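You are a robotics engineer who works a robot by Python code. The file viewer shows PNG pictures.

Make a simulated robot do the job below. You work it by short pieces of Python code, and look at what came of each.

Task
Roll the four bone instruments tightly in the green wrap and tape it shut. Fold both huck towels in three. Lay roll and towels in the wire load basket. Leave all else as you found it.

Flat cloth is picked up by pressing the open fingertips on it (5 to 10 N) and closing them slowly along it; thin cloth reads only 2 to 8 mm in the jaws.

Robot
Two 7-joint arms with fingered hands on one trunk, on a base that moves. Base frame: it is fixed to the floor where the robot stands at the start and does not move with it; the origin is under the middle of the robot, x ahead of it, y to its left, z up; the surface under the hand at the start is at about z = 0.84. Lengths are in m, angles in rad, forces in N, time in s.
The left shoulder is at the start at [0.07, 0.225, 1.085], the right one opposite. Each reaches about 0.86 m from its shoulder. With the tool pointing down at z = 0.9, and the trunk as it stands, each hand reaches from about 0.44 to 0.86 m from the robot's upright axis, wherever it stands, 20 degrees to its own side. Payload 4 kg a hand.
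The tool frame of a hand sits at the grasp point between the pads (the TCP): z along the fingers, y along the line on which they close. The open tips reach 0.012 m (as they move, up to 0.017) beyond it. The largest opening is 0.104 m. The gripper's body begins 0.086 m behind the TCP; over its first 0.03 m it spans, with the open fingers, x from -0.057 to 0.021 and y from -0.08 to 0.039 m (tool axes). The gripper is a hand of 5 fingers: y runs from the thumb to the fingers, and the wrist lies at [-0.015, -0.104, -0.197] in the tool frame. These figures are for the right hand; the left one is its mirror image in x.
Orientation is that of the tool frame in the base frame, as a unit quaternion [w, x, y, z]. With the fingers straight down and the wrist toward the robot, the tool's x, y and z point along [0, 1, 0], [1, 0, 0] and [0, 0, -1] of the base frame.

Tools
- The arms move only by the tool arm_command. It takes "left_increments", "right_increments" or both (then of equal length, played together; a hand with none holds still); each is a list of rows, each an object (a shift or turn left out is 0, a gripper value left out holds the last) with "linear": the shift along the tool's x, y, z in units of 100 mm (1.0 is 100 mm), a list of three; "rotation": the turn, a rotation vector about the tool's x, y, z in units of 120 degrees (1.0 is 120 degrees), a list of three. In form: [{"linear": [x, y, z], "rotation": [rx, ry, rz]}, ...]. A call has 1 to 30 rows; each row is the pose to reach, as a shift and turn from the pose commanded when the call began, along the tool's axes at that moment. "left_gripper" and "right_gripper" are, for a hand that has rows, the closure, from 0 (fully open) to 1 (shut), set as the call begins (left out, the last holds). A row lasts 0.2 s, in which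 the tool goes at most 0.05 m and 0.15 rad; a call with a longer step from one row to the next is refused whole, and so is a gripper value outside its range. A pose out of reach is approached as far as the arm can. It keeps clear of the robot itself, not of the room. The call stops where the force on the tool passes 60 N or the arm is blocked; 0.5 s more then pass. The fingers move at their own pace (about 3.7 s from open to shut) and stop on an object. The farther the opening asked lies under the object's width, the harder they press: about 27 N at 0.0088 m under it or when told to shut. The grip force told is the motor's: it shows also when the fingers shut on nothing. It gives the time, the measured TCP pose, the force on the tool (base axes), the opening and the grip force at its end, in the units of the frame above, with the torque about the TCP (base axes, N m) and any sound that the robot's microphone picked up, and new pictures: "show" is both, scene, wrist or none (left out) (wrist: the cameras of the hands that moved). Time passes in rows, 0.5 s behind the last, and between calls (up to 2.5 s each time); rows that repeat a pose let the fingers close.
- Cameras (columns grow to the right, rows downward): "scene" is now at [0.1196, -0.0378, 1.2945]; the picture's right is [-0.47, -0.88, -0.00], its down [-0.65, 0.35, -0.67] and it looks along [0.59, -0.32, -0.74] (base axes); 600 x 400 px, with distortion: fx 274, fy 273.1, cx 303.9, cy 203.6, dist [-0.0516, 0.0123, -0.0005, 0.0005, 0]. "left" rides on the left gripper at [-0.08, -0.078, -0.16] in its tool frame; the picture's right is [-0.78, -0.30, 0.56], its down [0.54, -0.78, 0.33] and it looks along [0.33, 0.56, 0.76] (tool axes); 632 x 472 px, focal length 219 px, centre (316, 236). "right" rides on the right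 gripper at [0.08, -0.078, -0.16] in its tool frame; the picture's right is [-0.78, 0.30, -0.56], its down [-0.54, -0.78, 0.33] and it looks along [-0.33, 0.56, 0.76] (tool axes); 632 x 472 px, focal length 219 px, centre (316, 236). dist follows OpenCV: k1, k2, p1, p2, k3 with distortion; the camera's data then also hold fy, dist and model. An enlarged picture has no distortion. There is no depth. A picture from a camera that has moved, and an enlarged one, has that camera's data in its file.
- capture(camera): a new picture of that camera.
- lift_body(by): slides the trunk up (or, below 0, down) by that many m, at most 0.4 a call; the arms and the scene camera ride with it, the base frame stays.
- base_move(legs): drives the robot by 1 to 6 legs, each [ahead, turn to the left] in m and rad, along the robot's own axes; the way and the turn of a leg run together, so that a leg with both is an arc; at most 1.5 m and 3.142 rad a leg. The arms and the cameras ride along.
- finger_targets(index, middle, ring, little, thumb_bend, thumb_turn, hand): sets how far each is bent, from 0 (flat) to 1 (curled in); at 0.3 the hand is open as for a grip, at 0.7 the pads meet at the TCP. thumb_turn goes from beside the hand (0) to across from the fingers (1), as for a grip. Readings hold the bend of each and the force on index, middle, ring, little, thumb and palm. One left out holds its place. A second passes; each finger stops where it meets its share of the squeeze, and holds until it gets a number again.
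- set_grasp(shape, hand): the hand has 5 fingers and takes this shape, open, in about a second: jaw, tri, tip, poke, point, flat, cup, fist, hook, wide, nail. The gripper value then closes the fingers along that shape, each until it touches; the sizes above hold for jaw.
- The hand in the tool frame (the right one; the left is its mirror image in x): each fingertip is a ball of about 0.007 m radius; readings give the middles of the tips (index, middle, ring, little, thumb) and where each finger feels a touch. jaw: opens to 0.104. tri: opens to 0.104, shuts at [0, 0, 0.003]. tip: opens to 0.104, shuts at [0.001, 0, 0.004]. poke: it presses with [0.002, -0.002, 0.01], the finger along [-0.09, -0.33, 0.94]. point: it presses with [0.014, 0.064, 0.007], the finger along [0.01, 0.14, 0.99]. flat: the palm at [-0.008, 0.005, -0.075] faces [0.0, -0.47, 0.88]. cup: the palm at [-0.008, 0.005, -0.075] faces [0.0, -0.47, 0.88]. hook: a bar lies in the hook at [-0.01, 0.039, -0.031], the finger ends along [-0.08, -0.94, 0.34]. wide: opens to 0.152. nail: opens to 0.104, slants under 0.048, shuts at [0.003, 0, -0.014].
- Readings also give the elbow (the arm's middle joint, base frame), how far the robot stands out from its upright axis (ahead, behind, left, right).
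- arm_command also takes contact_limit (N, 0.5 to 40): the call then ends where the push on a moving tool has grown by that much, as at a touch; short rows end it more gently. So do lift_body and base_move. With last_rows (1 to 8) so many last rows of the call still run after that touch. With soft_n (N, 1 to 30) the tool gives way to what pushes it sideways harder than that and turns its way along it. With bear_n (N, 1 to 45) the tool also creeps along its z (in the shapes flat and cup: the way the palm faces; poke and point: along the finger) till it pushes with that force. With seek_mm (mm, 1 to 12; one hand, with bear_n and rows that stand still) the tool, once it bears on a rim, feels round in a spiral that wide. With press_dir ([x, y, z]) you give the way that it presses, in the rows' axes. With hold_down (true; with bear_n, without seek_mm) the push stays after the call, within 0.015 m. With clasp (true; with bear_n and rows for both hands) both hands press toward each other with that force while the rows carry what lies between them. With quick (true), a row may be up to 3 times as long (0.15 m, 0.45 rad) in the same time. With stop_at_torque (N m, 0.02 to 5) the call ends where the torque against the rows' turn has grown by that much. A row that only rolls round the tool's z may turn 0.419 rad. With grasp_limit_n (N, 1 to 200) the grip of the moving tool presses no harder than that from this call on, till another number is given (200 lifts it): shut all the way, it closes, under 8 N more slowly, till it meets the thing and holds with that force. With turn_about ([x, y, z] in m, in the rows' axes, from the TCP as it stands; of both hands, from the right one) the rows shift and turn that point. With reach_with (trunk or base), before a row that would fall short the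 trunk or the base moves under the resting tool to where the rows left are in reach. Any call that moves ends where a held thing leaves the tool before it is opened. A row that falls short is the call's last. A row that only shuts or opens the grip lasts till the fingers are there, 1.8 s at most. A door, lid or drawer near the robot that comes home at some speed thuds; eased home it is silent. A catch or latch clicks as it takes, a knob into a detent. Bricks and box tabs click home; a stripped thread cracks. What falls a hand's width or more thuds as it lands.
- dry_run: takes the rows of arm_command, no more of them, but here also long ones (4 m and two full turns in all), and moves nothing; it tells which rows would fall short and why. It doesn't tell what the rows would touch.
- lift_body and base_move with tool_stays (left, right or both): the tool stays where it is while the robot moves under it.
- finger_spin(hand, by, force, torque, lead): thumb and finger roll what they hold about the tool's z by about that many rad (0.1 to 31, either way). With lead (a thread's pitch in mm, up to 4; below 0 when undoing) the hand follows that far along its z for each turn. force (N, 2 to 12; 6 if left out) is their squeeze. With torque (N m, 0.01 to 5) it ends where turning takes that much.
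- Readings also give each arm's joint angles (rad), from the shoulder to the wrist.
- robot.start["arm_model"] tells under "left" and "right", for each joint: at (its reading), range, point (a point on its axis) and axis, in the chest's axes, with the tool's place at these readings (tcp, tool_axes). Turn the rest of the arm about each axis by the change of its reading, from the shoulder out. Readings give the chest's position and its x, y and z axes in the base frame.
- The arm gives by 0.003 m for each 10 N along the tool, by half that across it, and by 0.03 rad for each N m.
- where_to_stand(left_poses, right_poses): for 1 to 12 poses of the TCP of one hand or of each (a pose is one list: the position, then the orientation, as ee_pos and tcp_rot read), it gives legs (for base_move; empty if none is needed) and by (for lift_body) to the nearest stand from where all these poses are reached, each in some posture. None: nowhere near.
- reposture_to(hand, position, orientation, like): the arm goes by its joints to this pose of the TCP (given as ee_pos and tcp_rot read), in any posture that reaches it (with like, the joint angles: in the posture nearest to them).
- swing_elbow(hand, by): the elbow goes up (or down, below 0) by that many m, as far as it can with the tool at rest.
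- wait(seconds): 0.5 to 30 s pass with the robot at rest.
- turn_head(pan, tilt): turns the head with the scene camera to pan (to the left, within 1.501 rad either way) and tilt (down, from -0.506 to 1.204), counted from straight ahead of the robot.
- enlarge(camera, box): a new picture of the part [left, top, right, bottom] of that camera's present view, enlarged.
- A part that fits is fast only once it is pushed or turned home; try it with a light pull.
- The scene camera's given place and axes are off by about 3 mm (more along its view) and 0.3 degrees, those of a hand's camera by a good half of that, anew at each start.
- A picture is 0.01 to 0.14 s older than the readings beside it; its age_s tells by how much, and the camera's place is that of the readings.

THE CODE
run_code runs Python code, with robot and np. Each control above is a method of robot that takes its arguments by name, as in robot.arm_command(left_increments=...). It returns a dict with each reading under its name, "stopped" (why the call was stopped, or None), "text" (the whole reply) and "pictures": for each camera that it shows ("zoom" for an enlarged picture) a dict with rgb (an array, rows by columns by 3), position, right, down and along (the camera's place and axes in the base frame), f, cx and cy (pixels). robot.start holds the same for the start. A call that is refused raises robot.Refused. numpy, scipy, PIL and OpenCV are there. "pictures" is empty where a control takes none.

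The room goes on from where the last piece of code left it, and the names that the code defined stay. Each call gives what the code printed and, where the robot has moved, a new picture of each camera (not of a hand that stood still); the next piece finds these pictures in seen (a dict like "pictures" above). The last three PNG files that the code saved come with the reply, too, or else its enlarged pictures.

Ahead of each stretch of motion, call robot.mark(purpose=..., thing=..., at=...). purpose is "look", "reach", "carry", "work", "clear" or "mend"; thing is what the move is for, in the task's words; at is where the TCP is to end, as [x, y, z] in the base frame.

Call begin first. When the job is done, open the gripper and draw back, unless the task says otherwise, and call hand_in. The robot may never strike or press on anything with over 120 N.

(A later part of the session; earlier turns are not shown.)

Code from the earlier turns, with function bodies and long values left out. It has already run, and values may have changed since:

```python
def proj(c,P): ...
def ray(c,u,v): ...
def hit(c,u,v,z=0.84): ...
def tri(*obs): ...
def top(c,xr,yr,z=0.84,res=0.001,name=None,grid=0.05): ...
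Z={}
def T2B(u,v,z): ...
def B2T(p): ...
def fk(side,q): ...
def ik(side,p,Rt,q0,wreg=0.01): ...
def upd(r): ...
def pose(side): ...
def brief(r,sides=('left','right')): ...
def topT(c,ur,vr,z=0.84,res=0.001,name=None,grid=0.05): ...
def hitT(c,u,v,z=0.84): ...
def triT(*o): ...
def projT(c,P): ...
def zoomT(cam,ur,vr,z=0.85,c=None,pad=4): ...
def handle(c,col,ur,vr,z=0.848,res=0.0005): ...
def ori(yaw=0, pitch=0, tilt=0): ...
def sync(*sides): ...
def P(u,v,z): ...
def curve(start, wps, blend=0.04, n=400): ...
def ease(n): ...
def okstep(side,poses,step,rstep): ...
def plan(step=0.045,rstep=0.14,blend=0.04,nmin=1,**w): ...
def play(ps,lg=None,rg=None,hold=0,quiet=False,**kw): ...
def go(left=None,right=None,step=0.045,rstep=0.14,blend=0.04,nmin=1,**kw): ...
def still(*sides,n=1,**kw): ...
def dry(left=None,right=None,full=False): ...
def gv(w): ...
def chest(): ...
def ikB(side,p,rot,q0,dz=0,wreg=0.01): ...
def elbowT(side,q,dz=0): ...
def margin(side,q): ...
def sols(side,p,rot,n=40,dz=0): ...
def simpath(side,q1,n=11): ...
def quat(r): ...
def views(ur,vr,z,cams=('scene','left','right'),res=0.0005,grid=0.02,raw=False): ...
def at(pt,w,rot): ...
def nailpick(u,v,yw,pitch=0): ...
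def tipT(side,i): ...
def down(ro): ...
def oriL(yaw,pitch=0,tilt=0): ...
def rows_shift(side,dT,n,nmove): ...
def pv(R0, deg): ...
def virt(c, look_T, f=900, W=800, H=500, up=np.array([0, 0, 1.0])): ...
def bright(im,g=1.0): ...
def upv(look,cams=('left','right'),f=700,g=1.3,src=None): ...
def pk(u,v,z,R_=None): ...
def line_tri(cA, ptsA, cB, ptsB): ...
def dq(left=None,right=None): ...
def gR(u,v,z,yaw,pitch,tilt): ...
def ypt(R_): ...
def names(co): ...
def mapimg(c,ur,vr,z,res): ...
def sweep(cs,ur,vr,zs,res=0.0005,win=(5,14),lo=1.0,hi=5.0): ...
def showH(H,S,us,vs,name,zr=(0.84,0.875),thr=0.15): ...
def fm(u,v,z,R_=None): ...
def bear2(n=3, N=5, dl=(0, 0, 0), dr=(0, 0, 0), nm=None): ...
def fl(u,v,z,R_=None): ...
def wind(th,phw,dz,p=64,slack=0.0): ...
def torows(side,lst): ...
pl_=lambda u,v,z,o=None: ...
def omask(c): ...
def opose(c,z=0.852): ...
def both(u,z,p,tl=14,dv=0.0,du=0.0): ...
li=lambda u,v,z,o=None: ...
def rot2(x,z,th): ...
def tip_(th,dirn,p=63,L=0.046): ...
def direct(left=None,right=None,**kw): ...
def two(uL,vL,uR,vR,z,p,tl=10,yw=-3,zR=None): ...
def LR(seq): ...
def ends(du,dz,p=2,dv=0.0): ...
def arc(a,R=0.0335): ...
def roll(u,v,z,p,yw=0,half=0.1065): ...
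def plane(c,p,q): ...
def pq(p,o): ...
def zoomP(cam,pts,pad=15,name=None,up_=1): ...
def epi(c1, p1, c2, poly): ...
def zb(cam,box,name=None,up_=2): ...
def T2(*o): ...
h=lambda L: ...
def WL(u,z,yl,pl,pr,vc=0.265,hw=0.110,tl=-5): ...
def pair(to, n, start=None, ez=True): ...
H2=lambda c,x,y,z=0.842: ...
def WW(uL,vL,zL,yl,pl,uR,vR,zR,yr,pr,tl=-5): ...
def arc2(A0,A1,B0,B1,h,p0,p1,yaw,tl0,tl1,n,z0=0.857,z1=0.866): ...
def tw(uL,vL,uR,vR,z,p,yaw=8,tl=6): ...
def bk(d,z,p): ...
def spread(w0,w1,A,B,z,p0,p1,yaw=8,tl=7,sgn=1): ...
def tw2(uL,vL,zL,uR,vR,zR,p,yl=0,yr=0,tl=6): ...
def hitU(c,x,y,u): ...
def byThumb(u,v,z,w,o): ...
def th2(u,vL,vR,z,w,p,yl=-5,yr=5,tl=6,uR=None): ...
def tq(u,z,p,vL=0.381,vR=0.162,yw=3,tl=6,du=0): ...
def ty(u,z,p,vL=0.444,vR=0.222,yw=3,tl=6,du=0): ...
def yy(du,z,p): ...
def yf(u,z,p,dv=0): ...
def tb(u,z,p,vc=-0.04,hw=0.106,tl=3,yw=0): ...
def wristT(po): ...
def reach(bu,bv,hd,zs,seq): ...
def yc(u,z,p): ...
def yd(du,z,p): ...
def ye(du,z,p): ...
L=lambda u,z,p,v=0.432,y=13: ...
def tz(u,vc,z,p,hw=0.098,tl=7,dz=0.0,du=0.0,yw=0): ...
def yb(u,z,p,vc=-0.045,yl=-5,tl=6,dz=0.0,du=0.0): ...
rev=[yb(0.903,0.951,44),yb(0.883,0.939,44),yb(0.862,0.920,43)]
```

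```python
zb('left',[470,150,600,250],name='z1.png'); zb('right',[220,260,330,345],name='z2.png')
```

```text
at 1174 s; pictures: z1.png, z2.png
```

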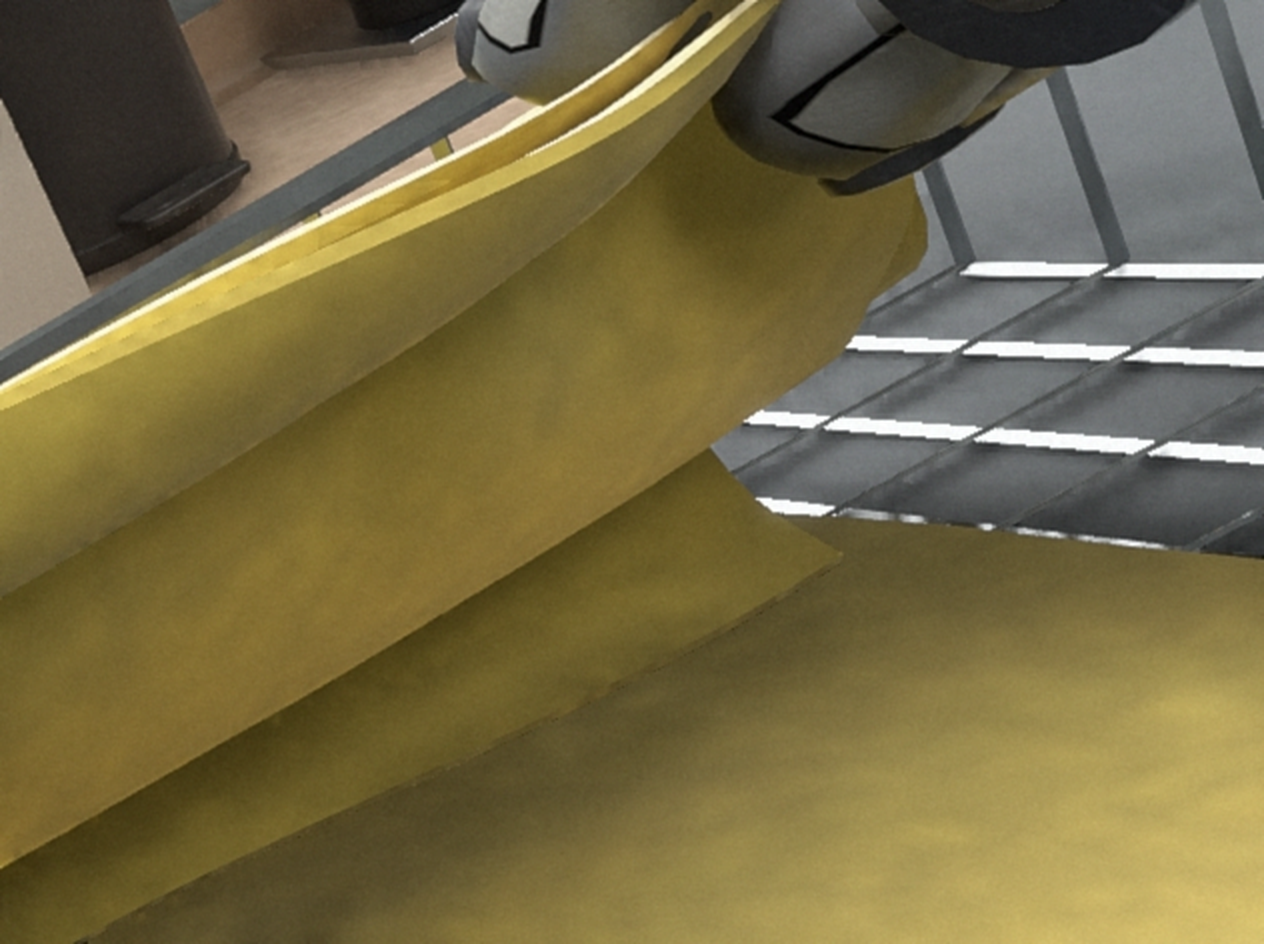

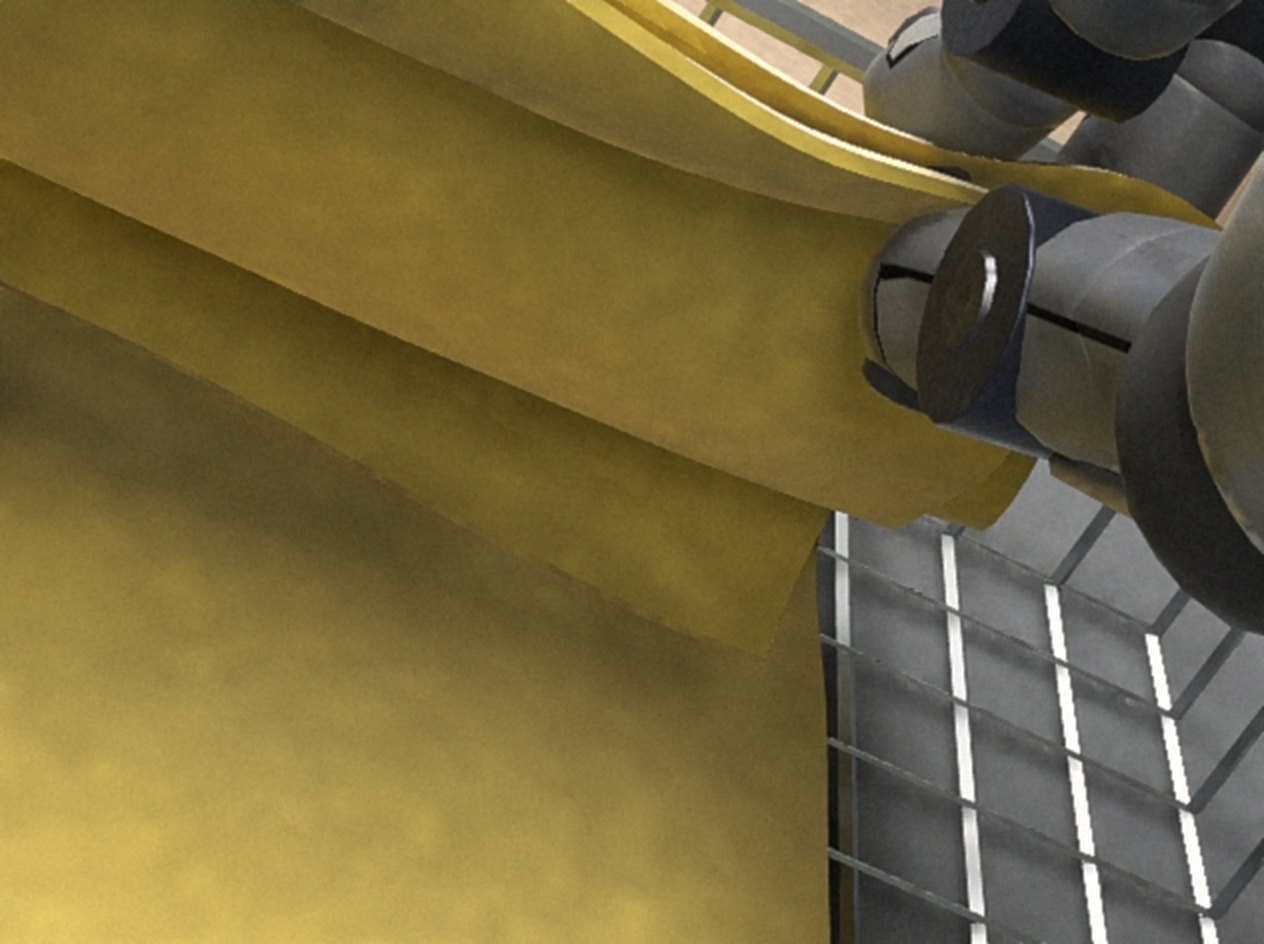

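```python
print('corner',T2(('left',842,553),('right',768,660)))
print('corner on A',H2('left',842,553,0.848),H2('right',768,660,0.848))
print('edge',H2('left',100,935,0.848),H2('right',0,285,0.848))
cl=B2T(Z['left']['position']); cr=B2T(Z['right']['position']); print(cl,cr)
# side edge assuming v fixed
def onv(cam,x,y,vv):
    c=B2T(Z[cam]['position']); q=H2(cam,x,y,0.80); t=(vv-c[1])/(q[1]-c[1]); return np.round(c+(q-c)*t,4)
for pt in [(842,553),(765,510),(712,450),(850,340),(915,215)]: print(pt,onv('left',*pt,-0.165))
for pt in [(768,660),(815,545),(830,512),(900,527)]: print(pt,onv('right',*pt,-0.165))
```

```text
corner (array([ 0.9   , -0.1617,  0.8455]), array([0.0014, 0.0014]))
corner on A [ 0.8937 -0.1574  0.848 ] [ 0.8989 -0.1609  0.848 ]
edge [ 0.8957 -0.0841  0.848 ] [ 0.9018 -0.0778  0.848 ]
[0.6866 0.0058 0.9892] [ 0.6912 -0.0803  0.9916]
(842, 553) [ 0.9033 -0.165   0.8415]
(765, 510) [ 0.9097 -0.165   0.8457]
(712, 450) [ 0.913  -0.165   0.8527]
(850, 340) [ 0.8944 -0.165   0.8671]
(915, 215) [ 0.8846 -0.165   0.8805]
(768, 660) [ 0.9094 -0.165   0.8407]
(815, 545) [ 0.9176 -0.165   0.8502]
(830, 512) [ 0.9197 -0.165   0.8533]
(900, 527) [ 0.9007 -0.165   0.8667]
at 1174 s; pictures: none, as the robot has not moved
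```

```python
rev=[yb(0.842,0.920,42),yb(0.824,0.916,40)]
r=go(**LR(rev),nmin=5,blend=0.01)
zb('scene',[280,90,460,205],name='z0.png'); zb('left',[260,130,632,400],name='z1.png'); zb('right',[0,110,400,400],name='z2.png')
```

```text
t 1175.5 stopped None
  left T [0.824  0.0529 0.9161] F [-2.3, -1.8, 2.2] w 0.0 g 21.9 ff [0.1, 0.0, 0.1, 0.1, 0.0, 0.0] q [1.059, -0.089, -1.588, 1.012, -0.349, -0.974, 1.791]
  right T [ 0.8242 -0.1433  0.9158] F [-1.1, 0.7, -0.3] w 0.0 g 21.8 ff [0.0, 0.0, 0.0, 0.0, 0.0, 0.1] q [0.501, 0.836, -0.682, 1.44, -0.171, -0.253, 1.244]
at 1176 s; pictures: scene, right, left, z0.png, z1.png, z2.png
```

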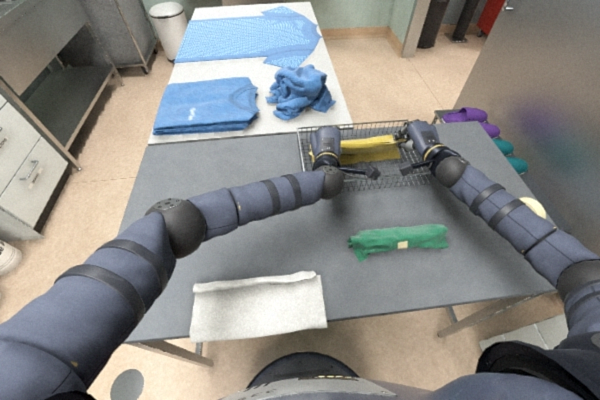

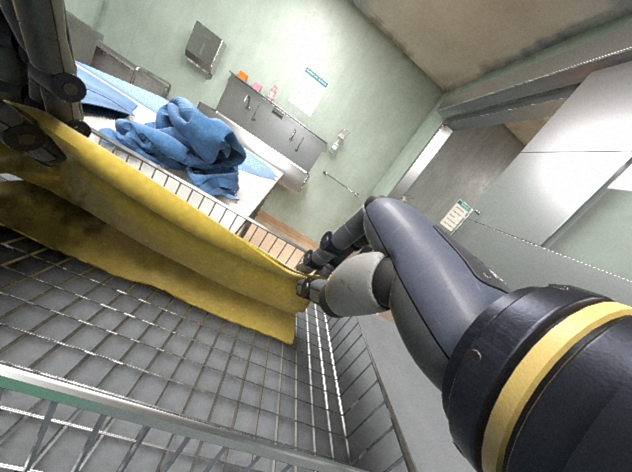

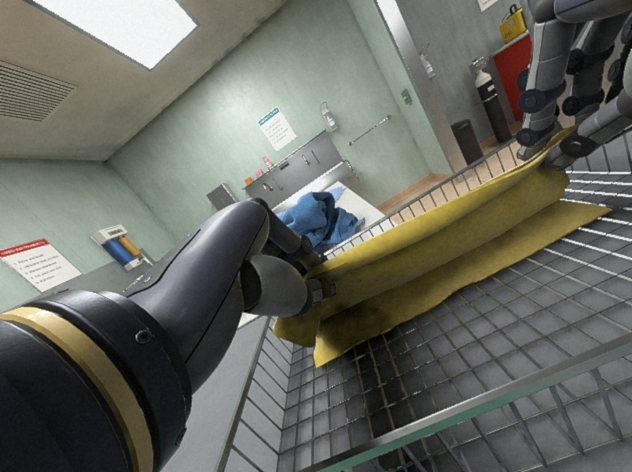

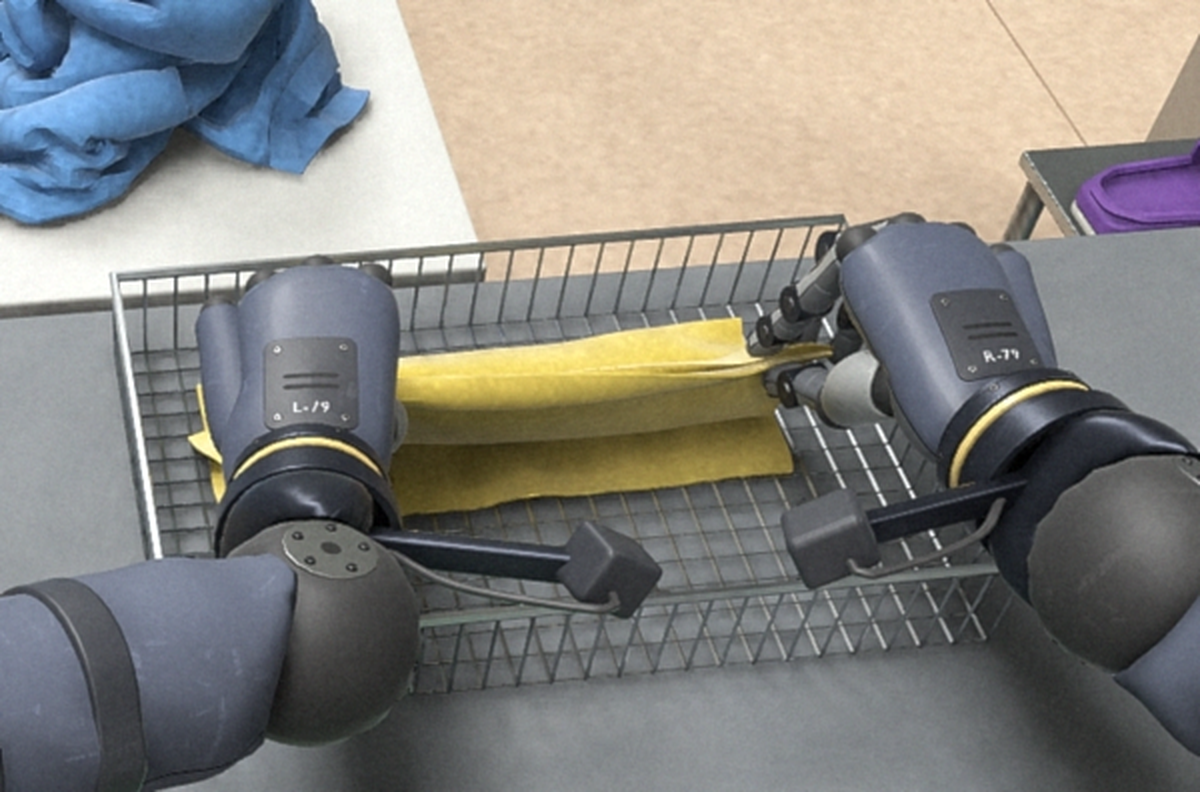

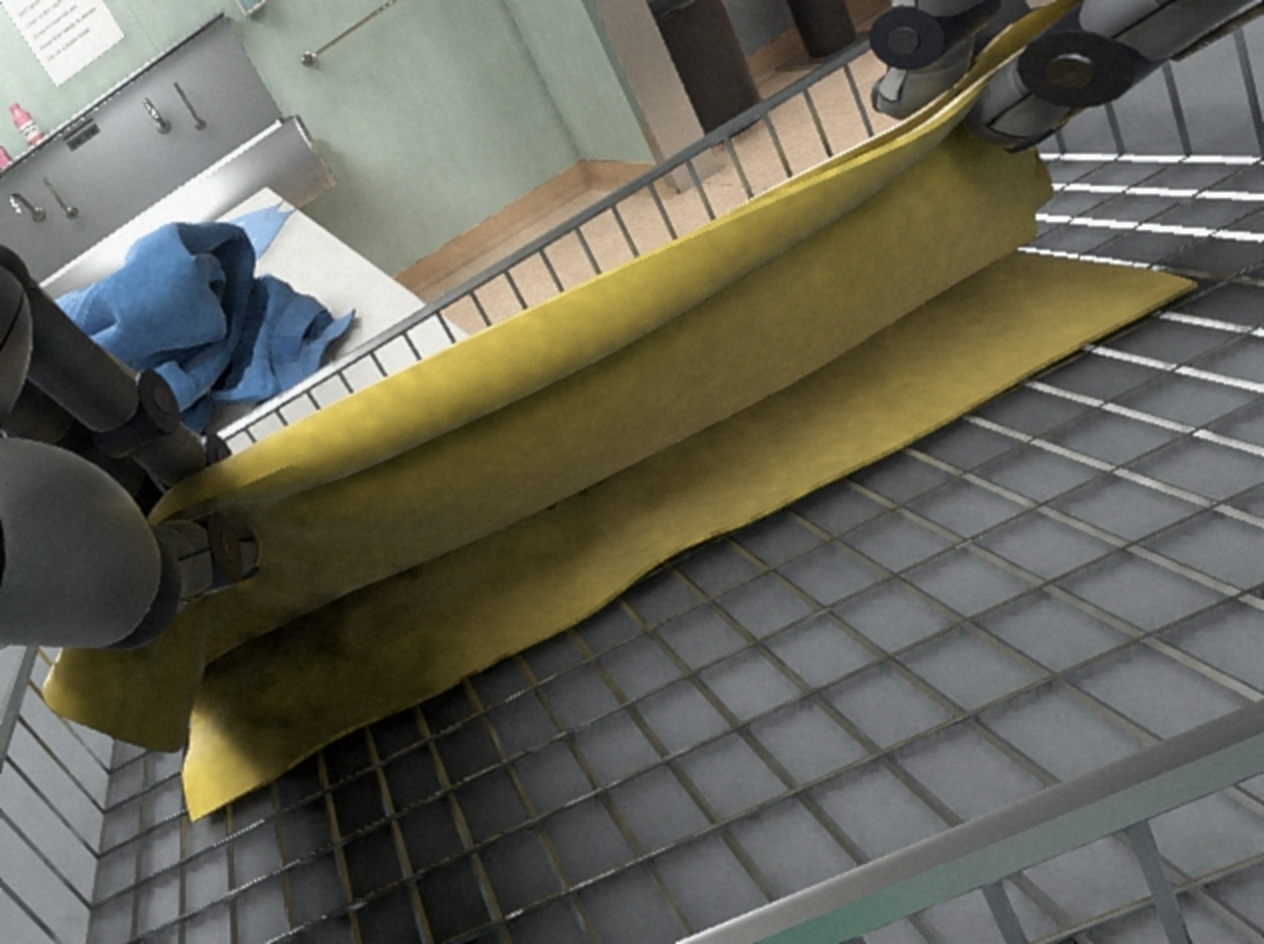

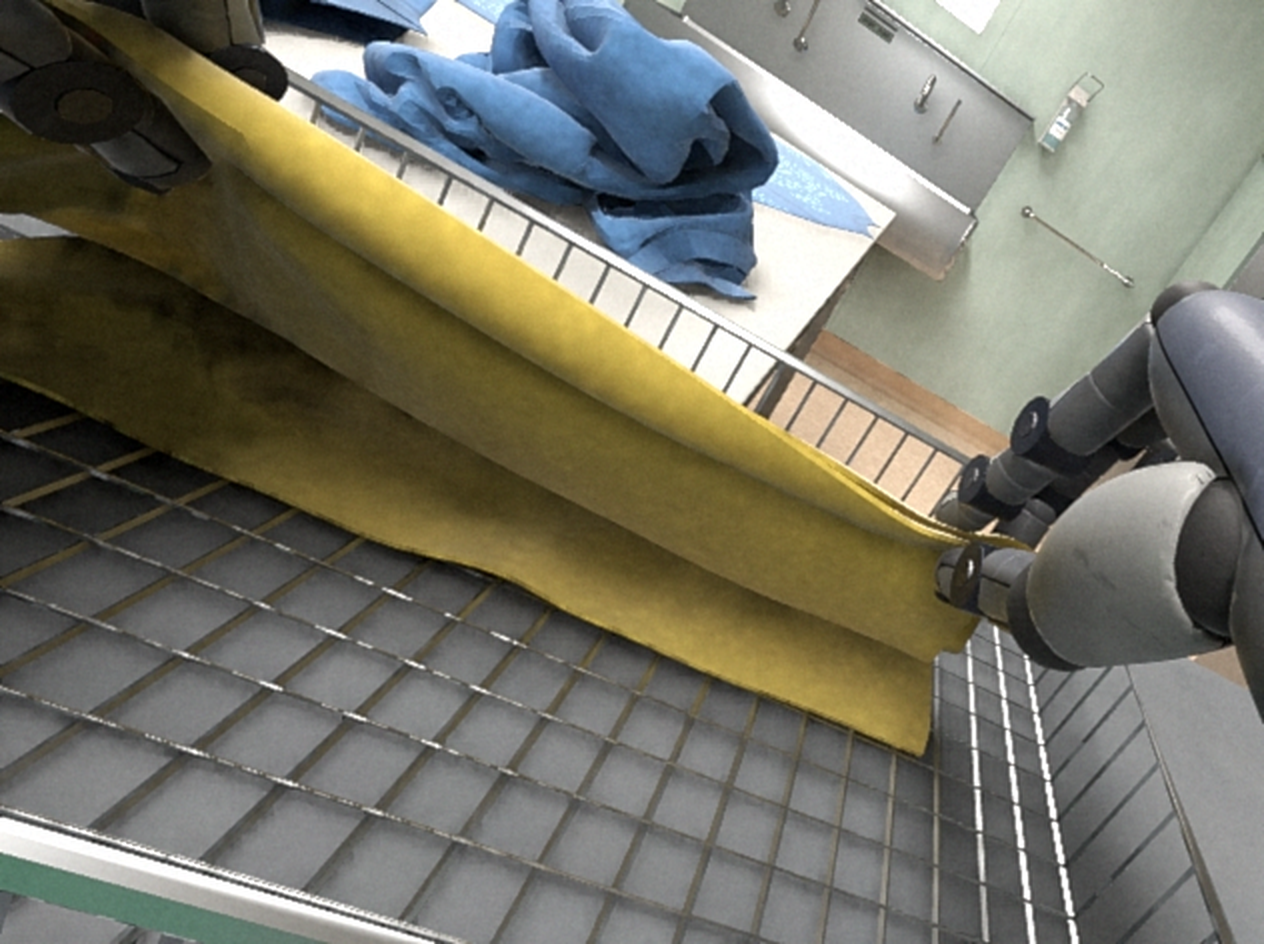

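```python
for z_ in (0.855,0.865):
    print(z_,[np.round(H2('scene',x,y,z_),3) for x,y in [(740,318),(570,340),(402,357),(198,385)]])
print('A',[np.round(H2('scene',x,y,0.846),3) for x,y in [(792,472),(410,514)]])
print('left corner',H2('scene',189,438,0.91))
```

```text
0.855 [array([ 0.914, -0.169,  0.855]), array([ 0.908, -0.082,  0.855]), array([0.905, 0.002, 0.855]), array([0.896, 0.102, 0.855])]
0.865 [array([ 0.903, -0.162,  0.865]), array([ 0.897, -0.077,  0.865]), array([0.894, 0.005, 0.865]), array([0.885, 0.104, 0.865])]
A [array([ 0.817, -0.166,  0.846]), array([0.81 , 0.016, 0.846])]
left corner [0.8043 0.1189 0.91  ]
at 1176 s; pictures: none, as the robot has not moved
```

```python
robot.mark(purpose='mend',thing='yellow huck towel, hinge back to the far wall',at=list(yb(0.92,0.952,44)[0][0]))
up_=[yb(0.86,0.95,42),yb(0.905,0.972,44),yb(0.922,0.968,44),yb(0.923,0.953,44)]
print(dq(**LR(up_)))
r=go(**LR(up_),nmin=10,blend=0.01)
zb('scene',[280,90,460,205],name='z0.png'); zb('left',[260,130,632,460],name='z1.png'); zb('right',[0,110,400,460],name='z2.png')
```

```text
left hand would fall short: row 3 (row 3: the arm would meet the robot's body; short by 0.007 m and 0.0 rad; the last pose is in reach with the trunk moved by -0.05 m; with reach_with the robot looks for a place from which the rows are in reach)
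!! off left 0.0112 0.007
 [0.848, 0.672, -0.857, 1.037, -0.059, -0.112, 1.147]
right_elbow: [0.336, -0.318, 1.073]
left joints allow a turn about the tool's z of: [1.047, 0.0]
right joints allow a turn about the tool's z of: [2.443, -1.047]
trunk travel left (down, up): [-0.734, 0.206]
robot x, y, heading: [0.1814, 0.16, -0.274]
stands out: [0.82, 0.27, 0.31, 0.5]
chest position: [0.1816, 0.1609, 1.2398]
chest axes: [[0.9623, -0.272, -0.0001], [0.272, 0.9623, 0.0], [0.0001, -0.0001, 1.0]]
head pan, tilt: [-0.101, 0.948]
t 1177.8 stopped None
  left T [0.9202 0.053  0.9638] F [-3.3, -0.7, 0.9] w 0.0 g 22.2 ff [0.0, 0.0, 0.0, 0.0, 0.1, 0.1] q [1.183, -0.33, -1.553, 0.386, -0.417, -0.585, 1.92]
  right T [ 0.9226 -0.1429  0.9586] F [-1.9, 0.6, -0.1] w 0.0 g 21.9 ff [0.0, 0.0, 0.0, 0.0, 0.0, 0.0] q [0.848, 0.672, -0.857, 1.037, -0.059, -0.112, 1.147]
at 1178 s; pictures: scene, right, left, z0.png, z1.png, z2.png
```

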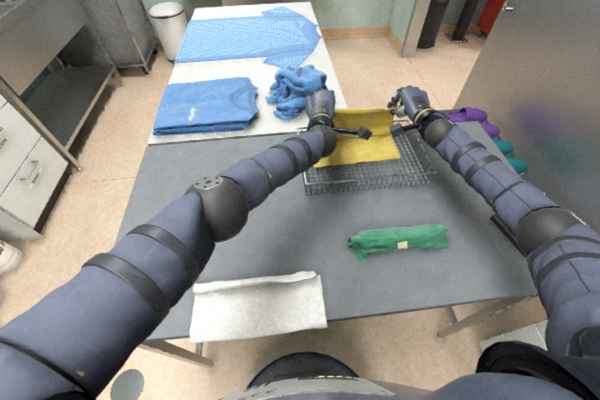

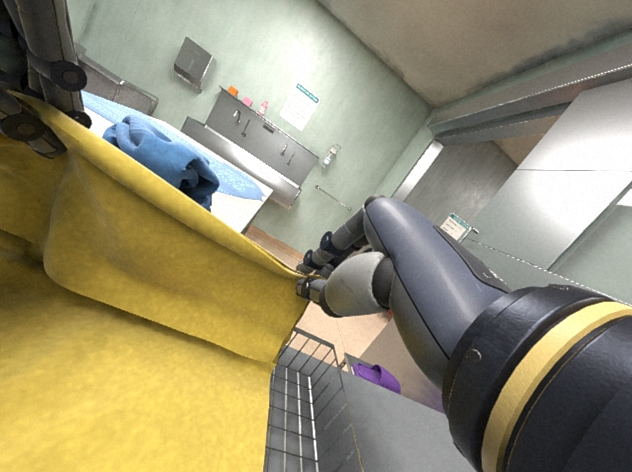

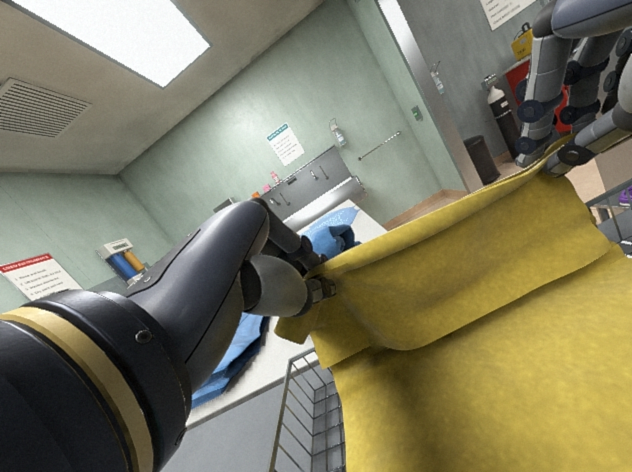

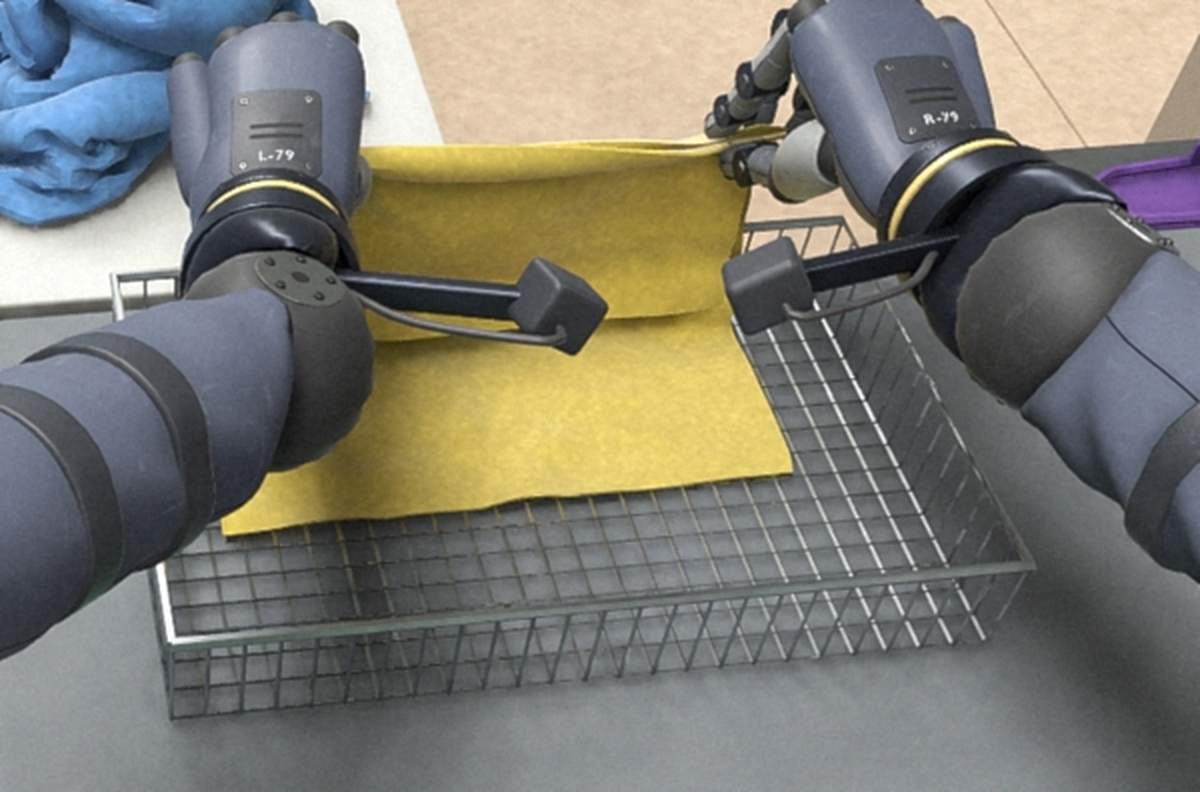

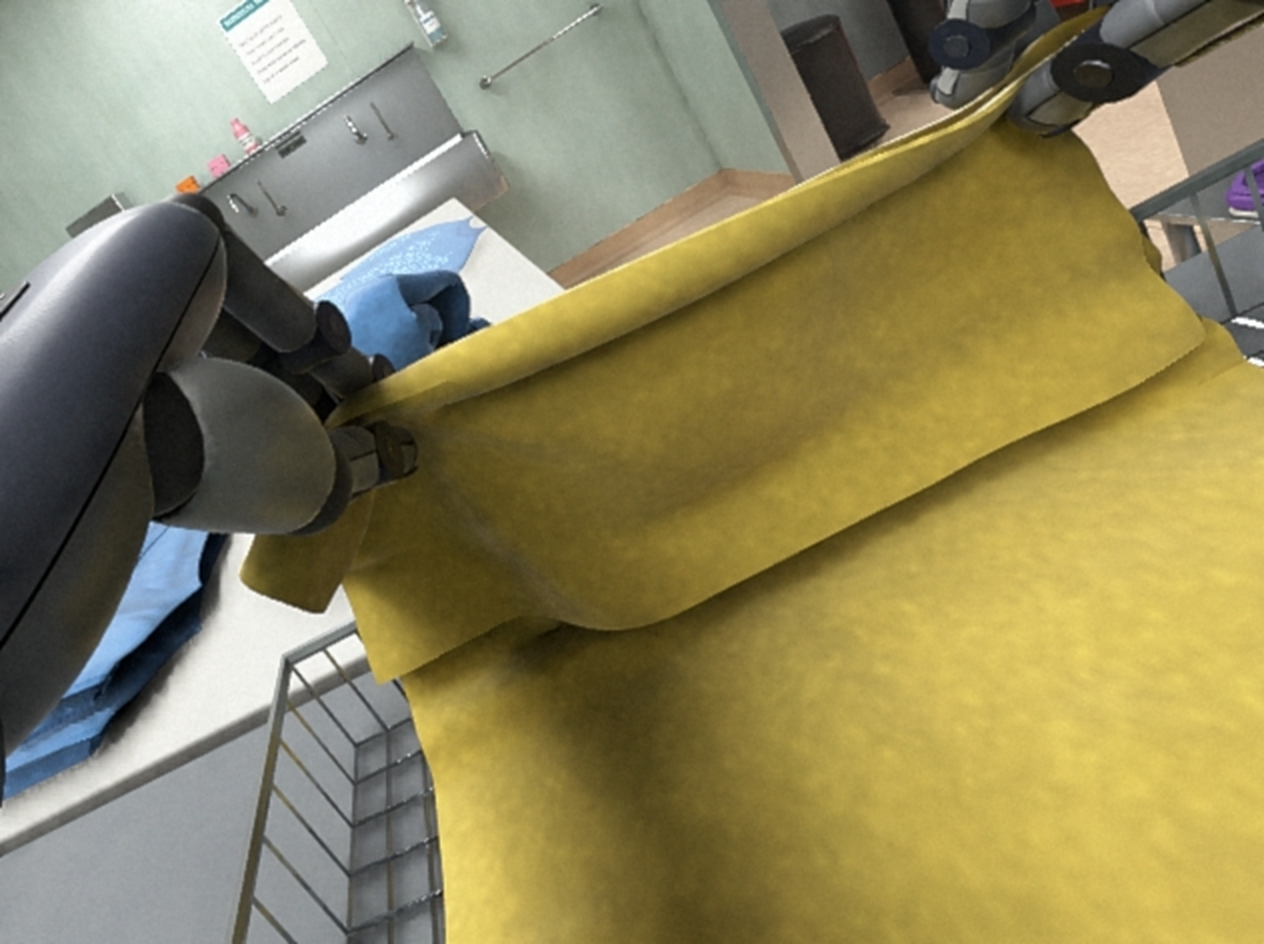

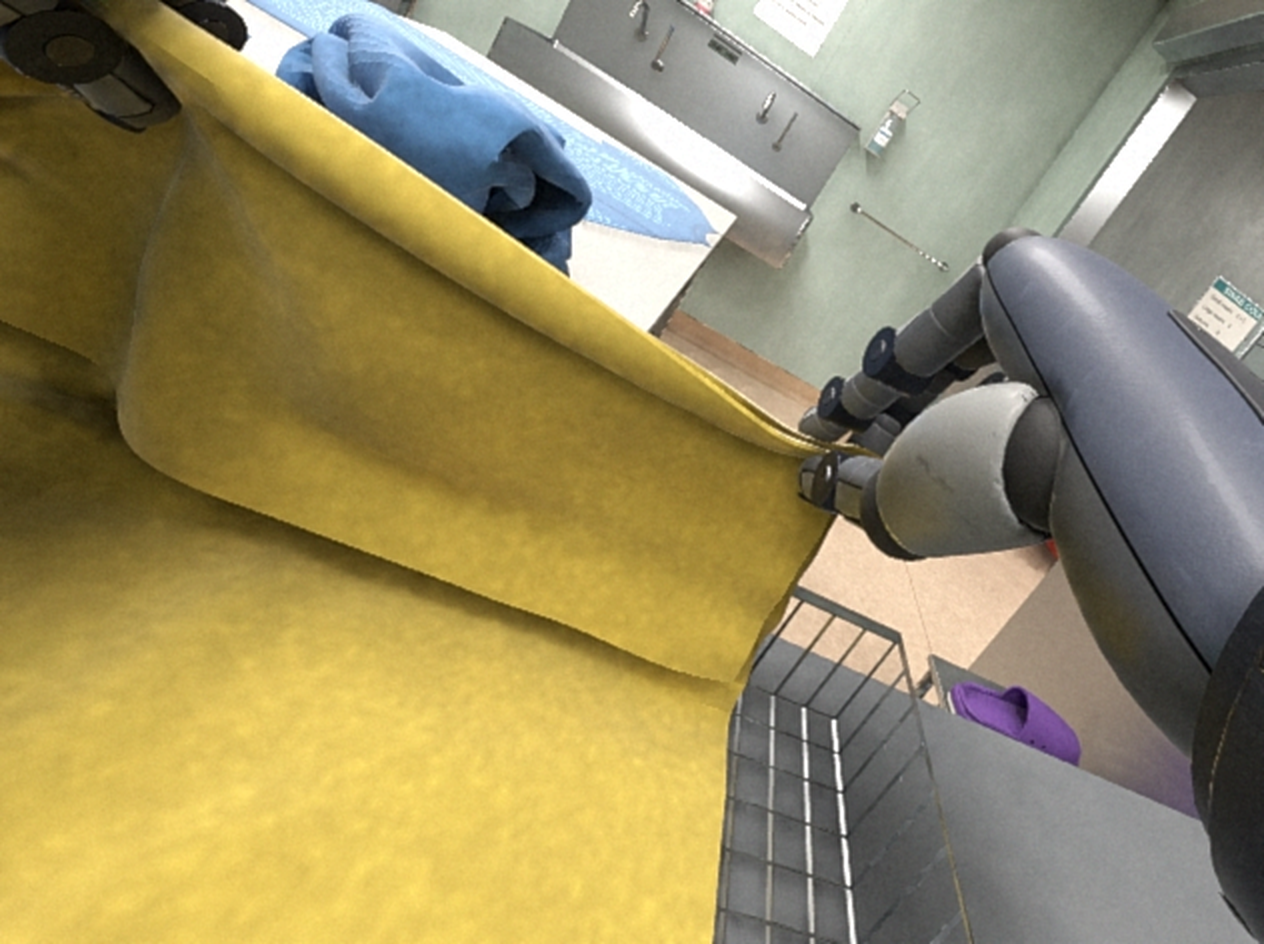

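```python
sync()
rev=[yb(0.912,0.952,44),yb(0.895,0.947,44),yb(0.872,0.937,44),yb(0.850,0.918,43)]
print(dq(**LR(rev)))
robot.mark(purpose='work',thing='yellow huck towel, outer fold in the basket',at=list(yb(0.826,0.878,35)[0][0]))
r=go(**LR(rev),nmin=9,blend=0.008)
zb('scene',[280,90,460,205],name='z0.png'); zb('left',[260,130,632,400],name='z1.png'); zb('right',[0,110,400,400],name='z2.png')
```

```text
every row is in reach
t 1180.2 stopped None
  left T [0.8503 0.0528 0.9176] F [-3.6, -0.6, 2.0] w 0.0 g 22.2 ff [0.0, 0.0, 0.1, 0.1, 0.0, 0.1] q [1.068, -0.141, -1.599, 0.855, -0.429, -0.885, 1.885]
  right T [ 0.8498 -0.1427  0.9181] F [-2.4, -1.4, -1.0] w 0.0 g 21.7 ff [0.1, 0.0, 0.1, 0.1, 0.1, 0.0] q [0.511, 0.726, -0.593, 1.328, -0.175, -0.185, 1.131]
at 1180 s; pictures: scene, right, left, z0.png, z1.png, z2.png
```

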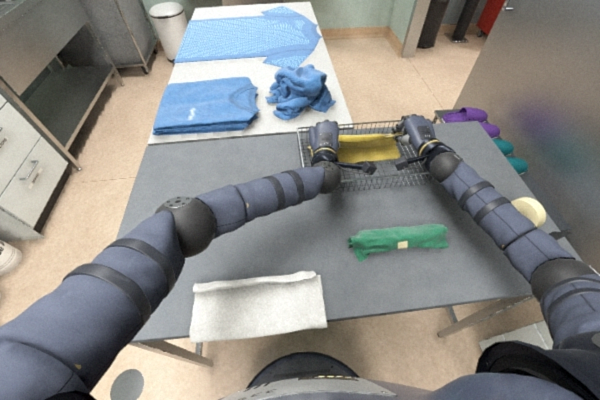

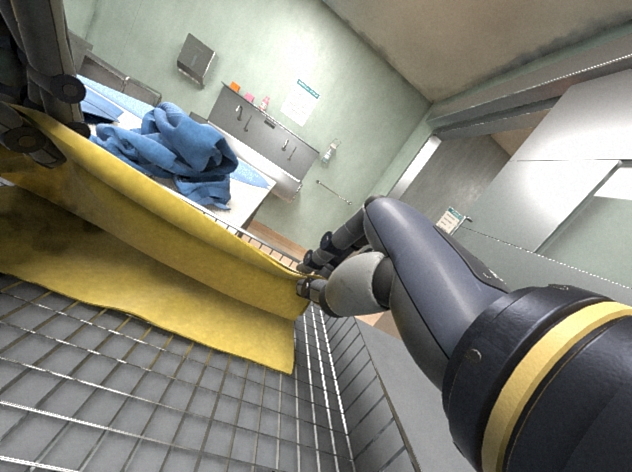

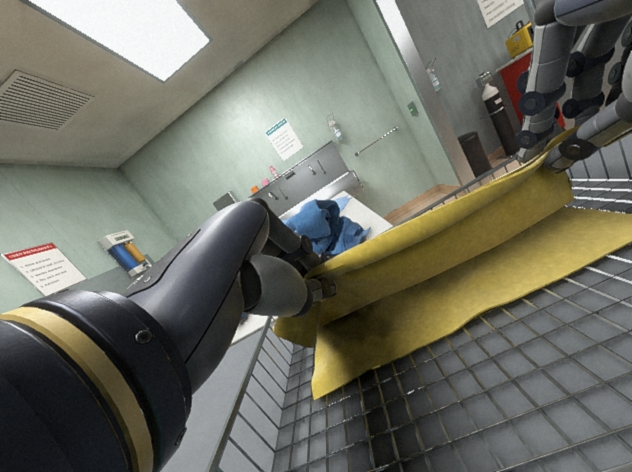

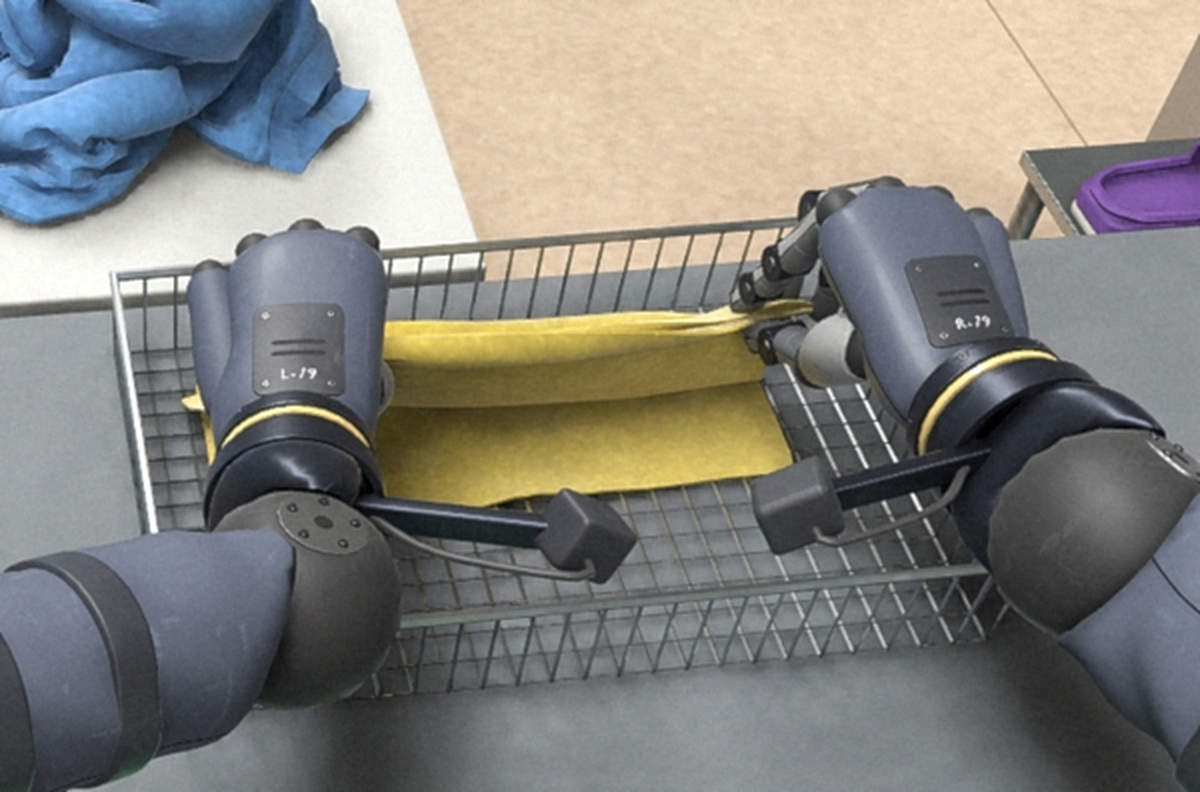

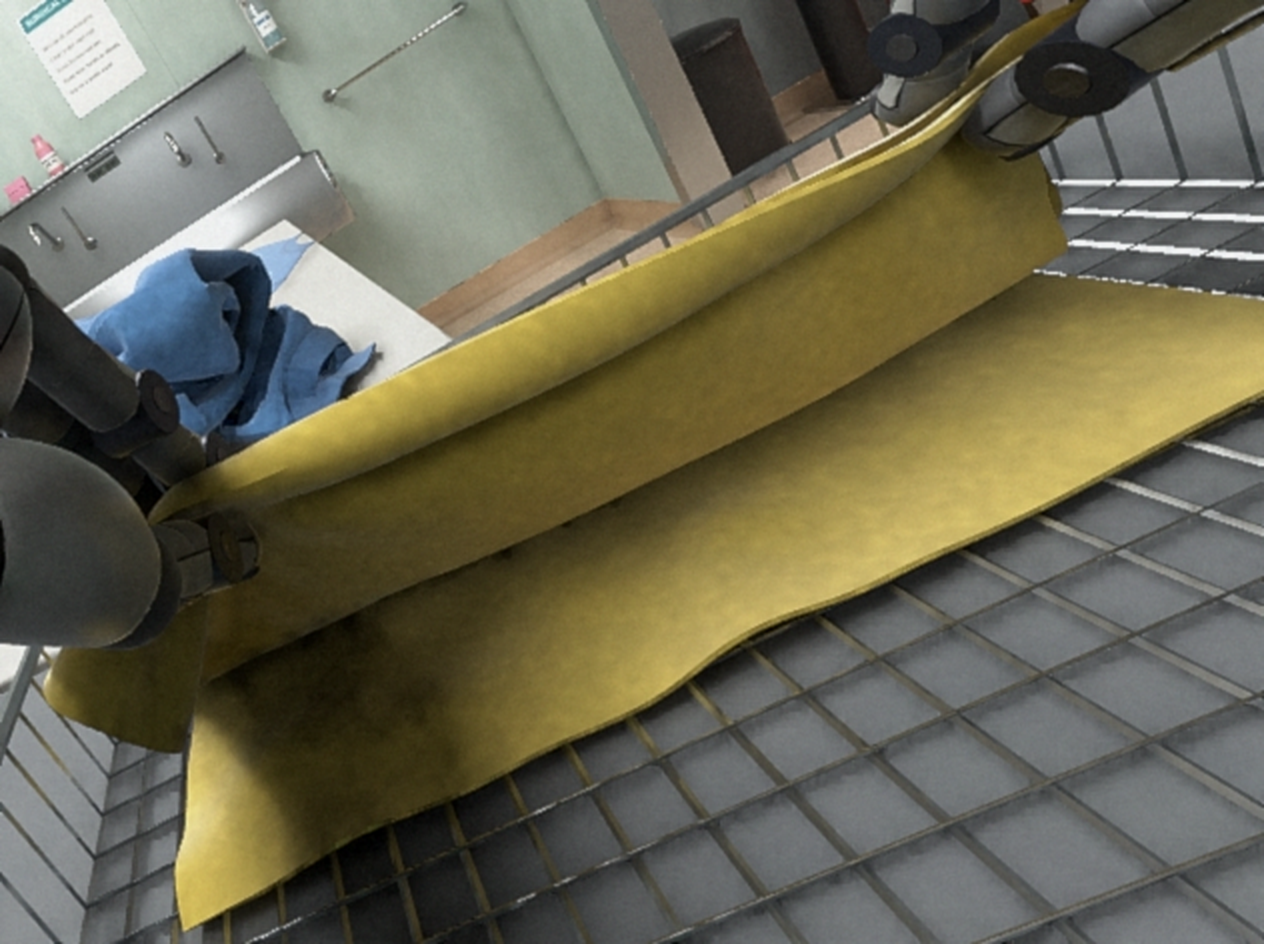

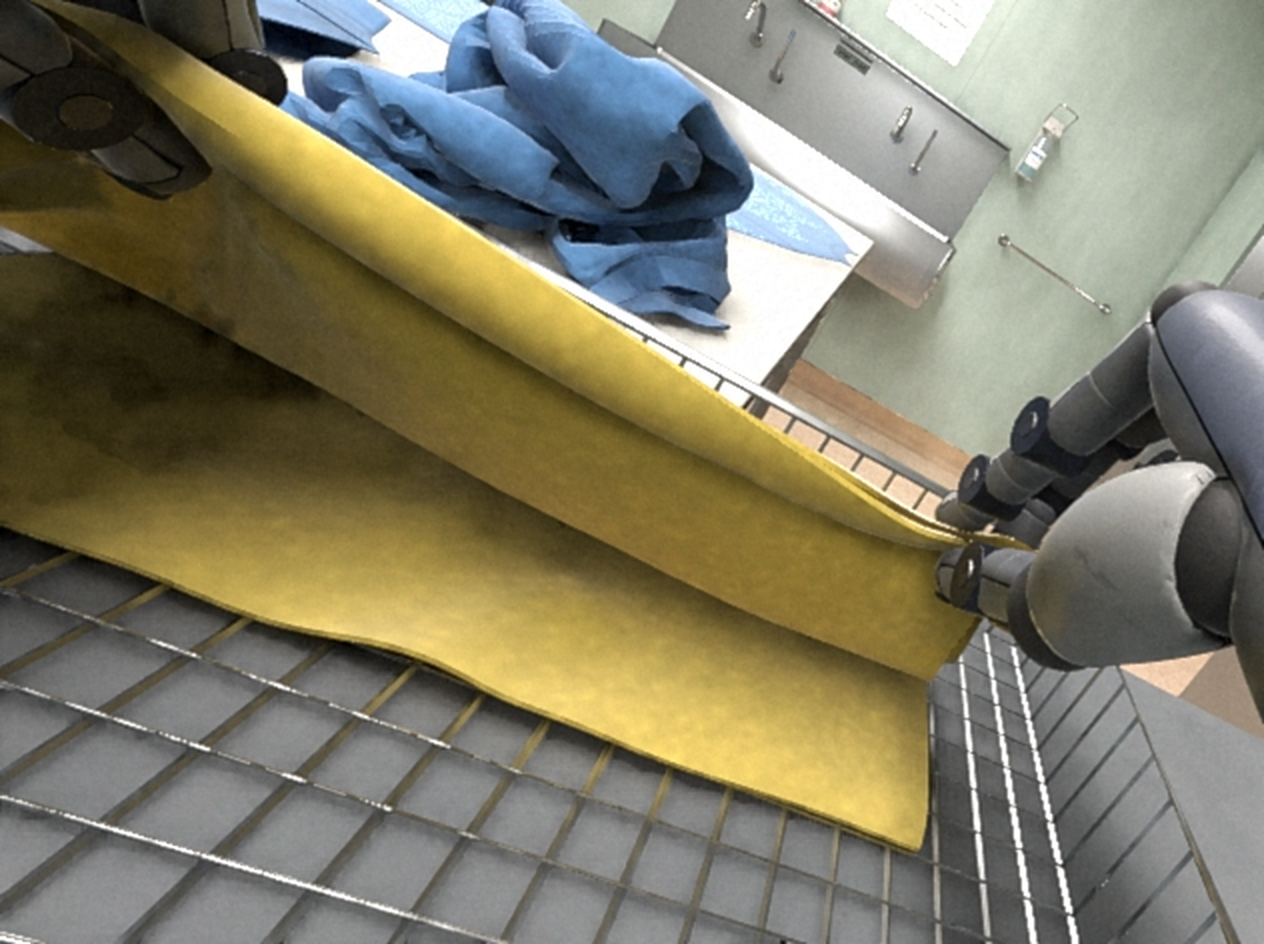

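```python
rev=[yb(0.836,0.897,40),yb(0.825,0.874,33)]
print(dq(**LR(rev)))
r=go(**LR(rev),nmin=6,blend=0.01,contact_limit=8)
zb('scene',[280,100,460,205],name='z0.png'); zb('left',[260,130,632,400],name='z1.png'); zb('right',[0,110,400,400],name='z2.png')
```

```text
every row is in reach
t 1182.9 stopped None
  left T [0.8249 0.0527 0.8743] F [-2.8, -1.9, 0.6] w 0.0 g 22.2 ff [0.2, 0.1, 0.0, 0.1, 0.0, 0.0] q [1.044, -0.134, -1.592, 0.881, -0.232, -0.873, 1.745]
  right T [ 0.8252 -0.1431  0.8737] F [-2.4, -0.9, 1.0] w 0.0 g 22.0 ff [0.0, 0.1, 0.0, 0.0, 0.0, 0.0] q [0.607, 0.838, -0.86, 1.34, -0.007, -0.264, 1.185]
at 1183 s; pictures: scene, right, left, z0.png, z1.png, z2.png
```

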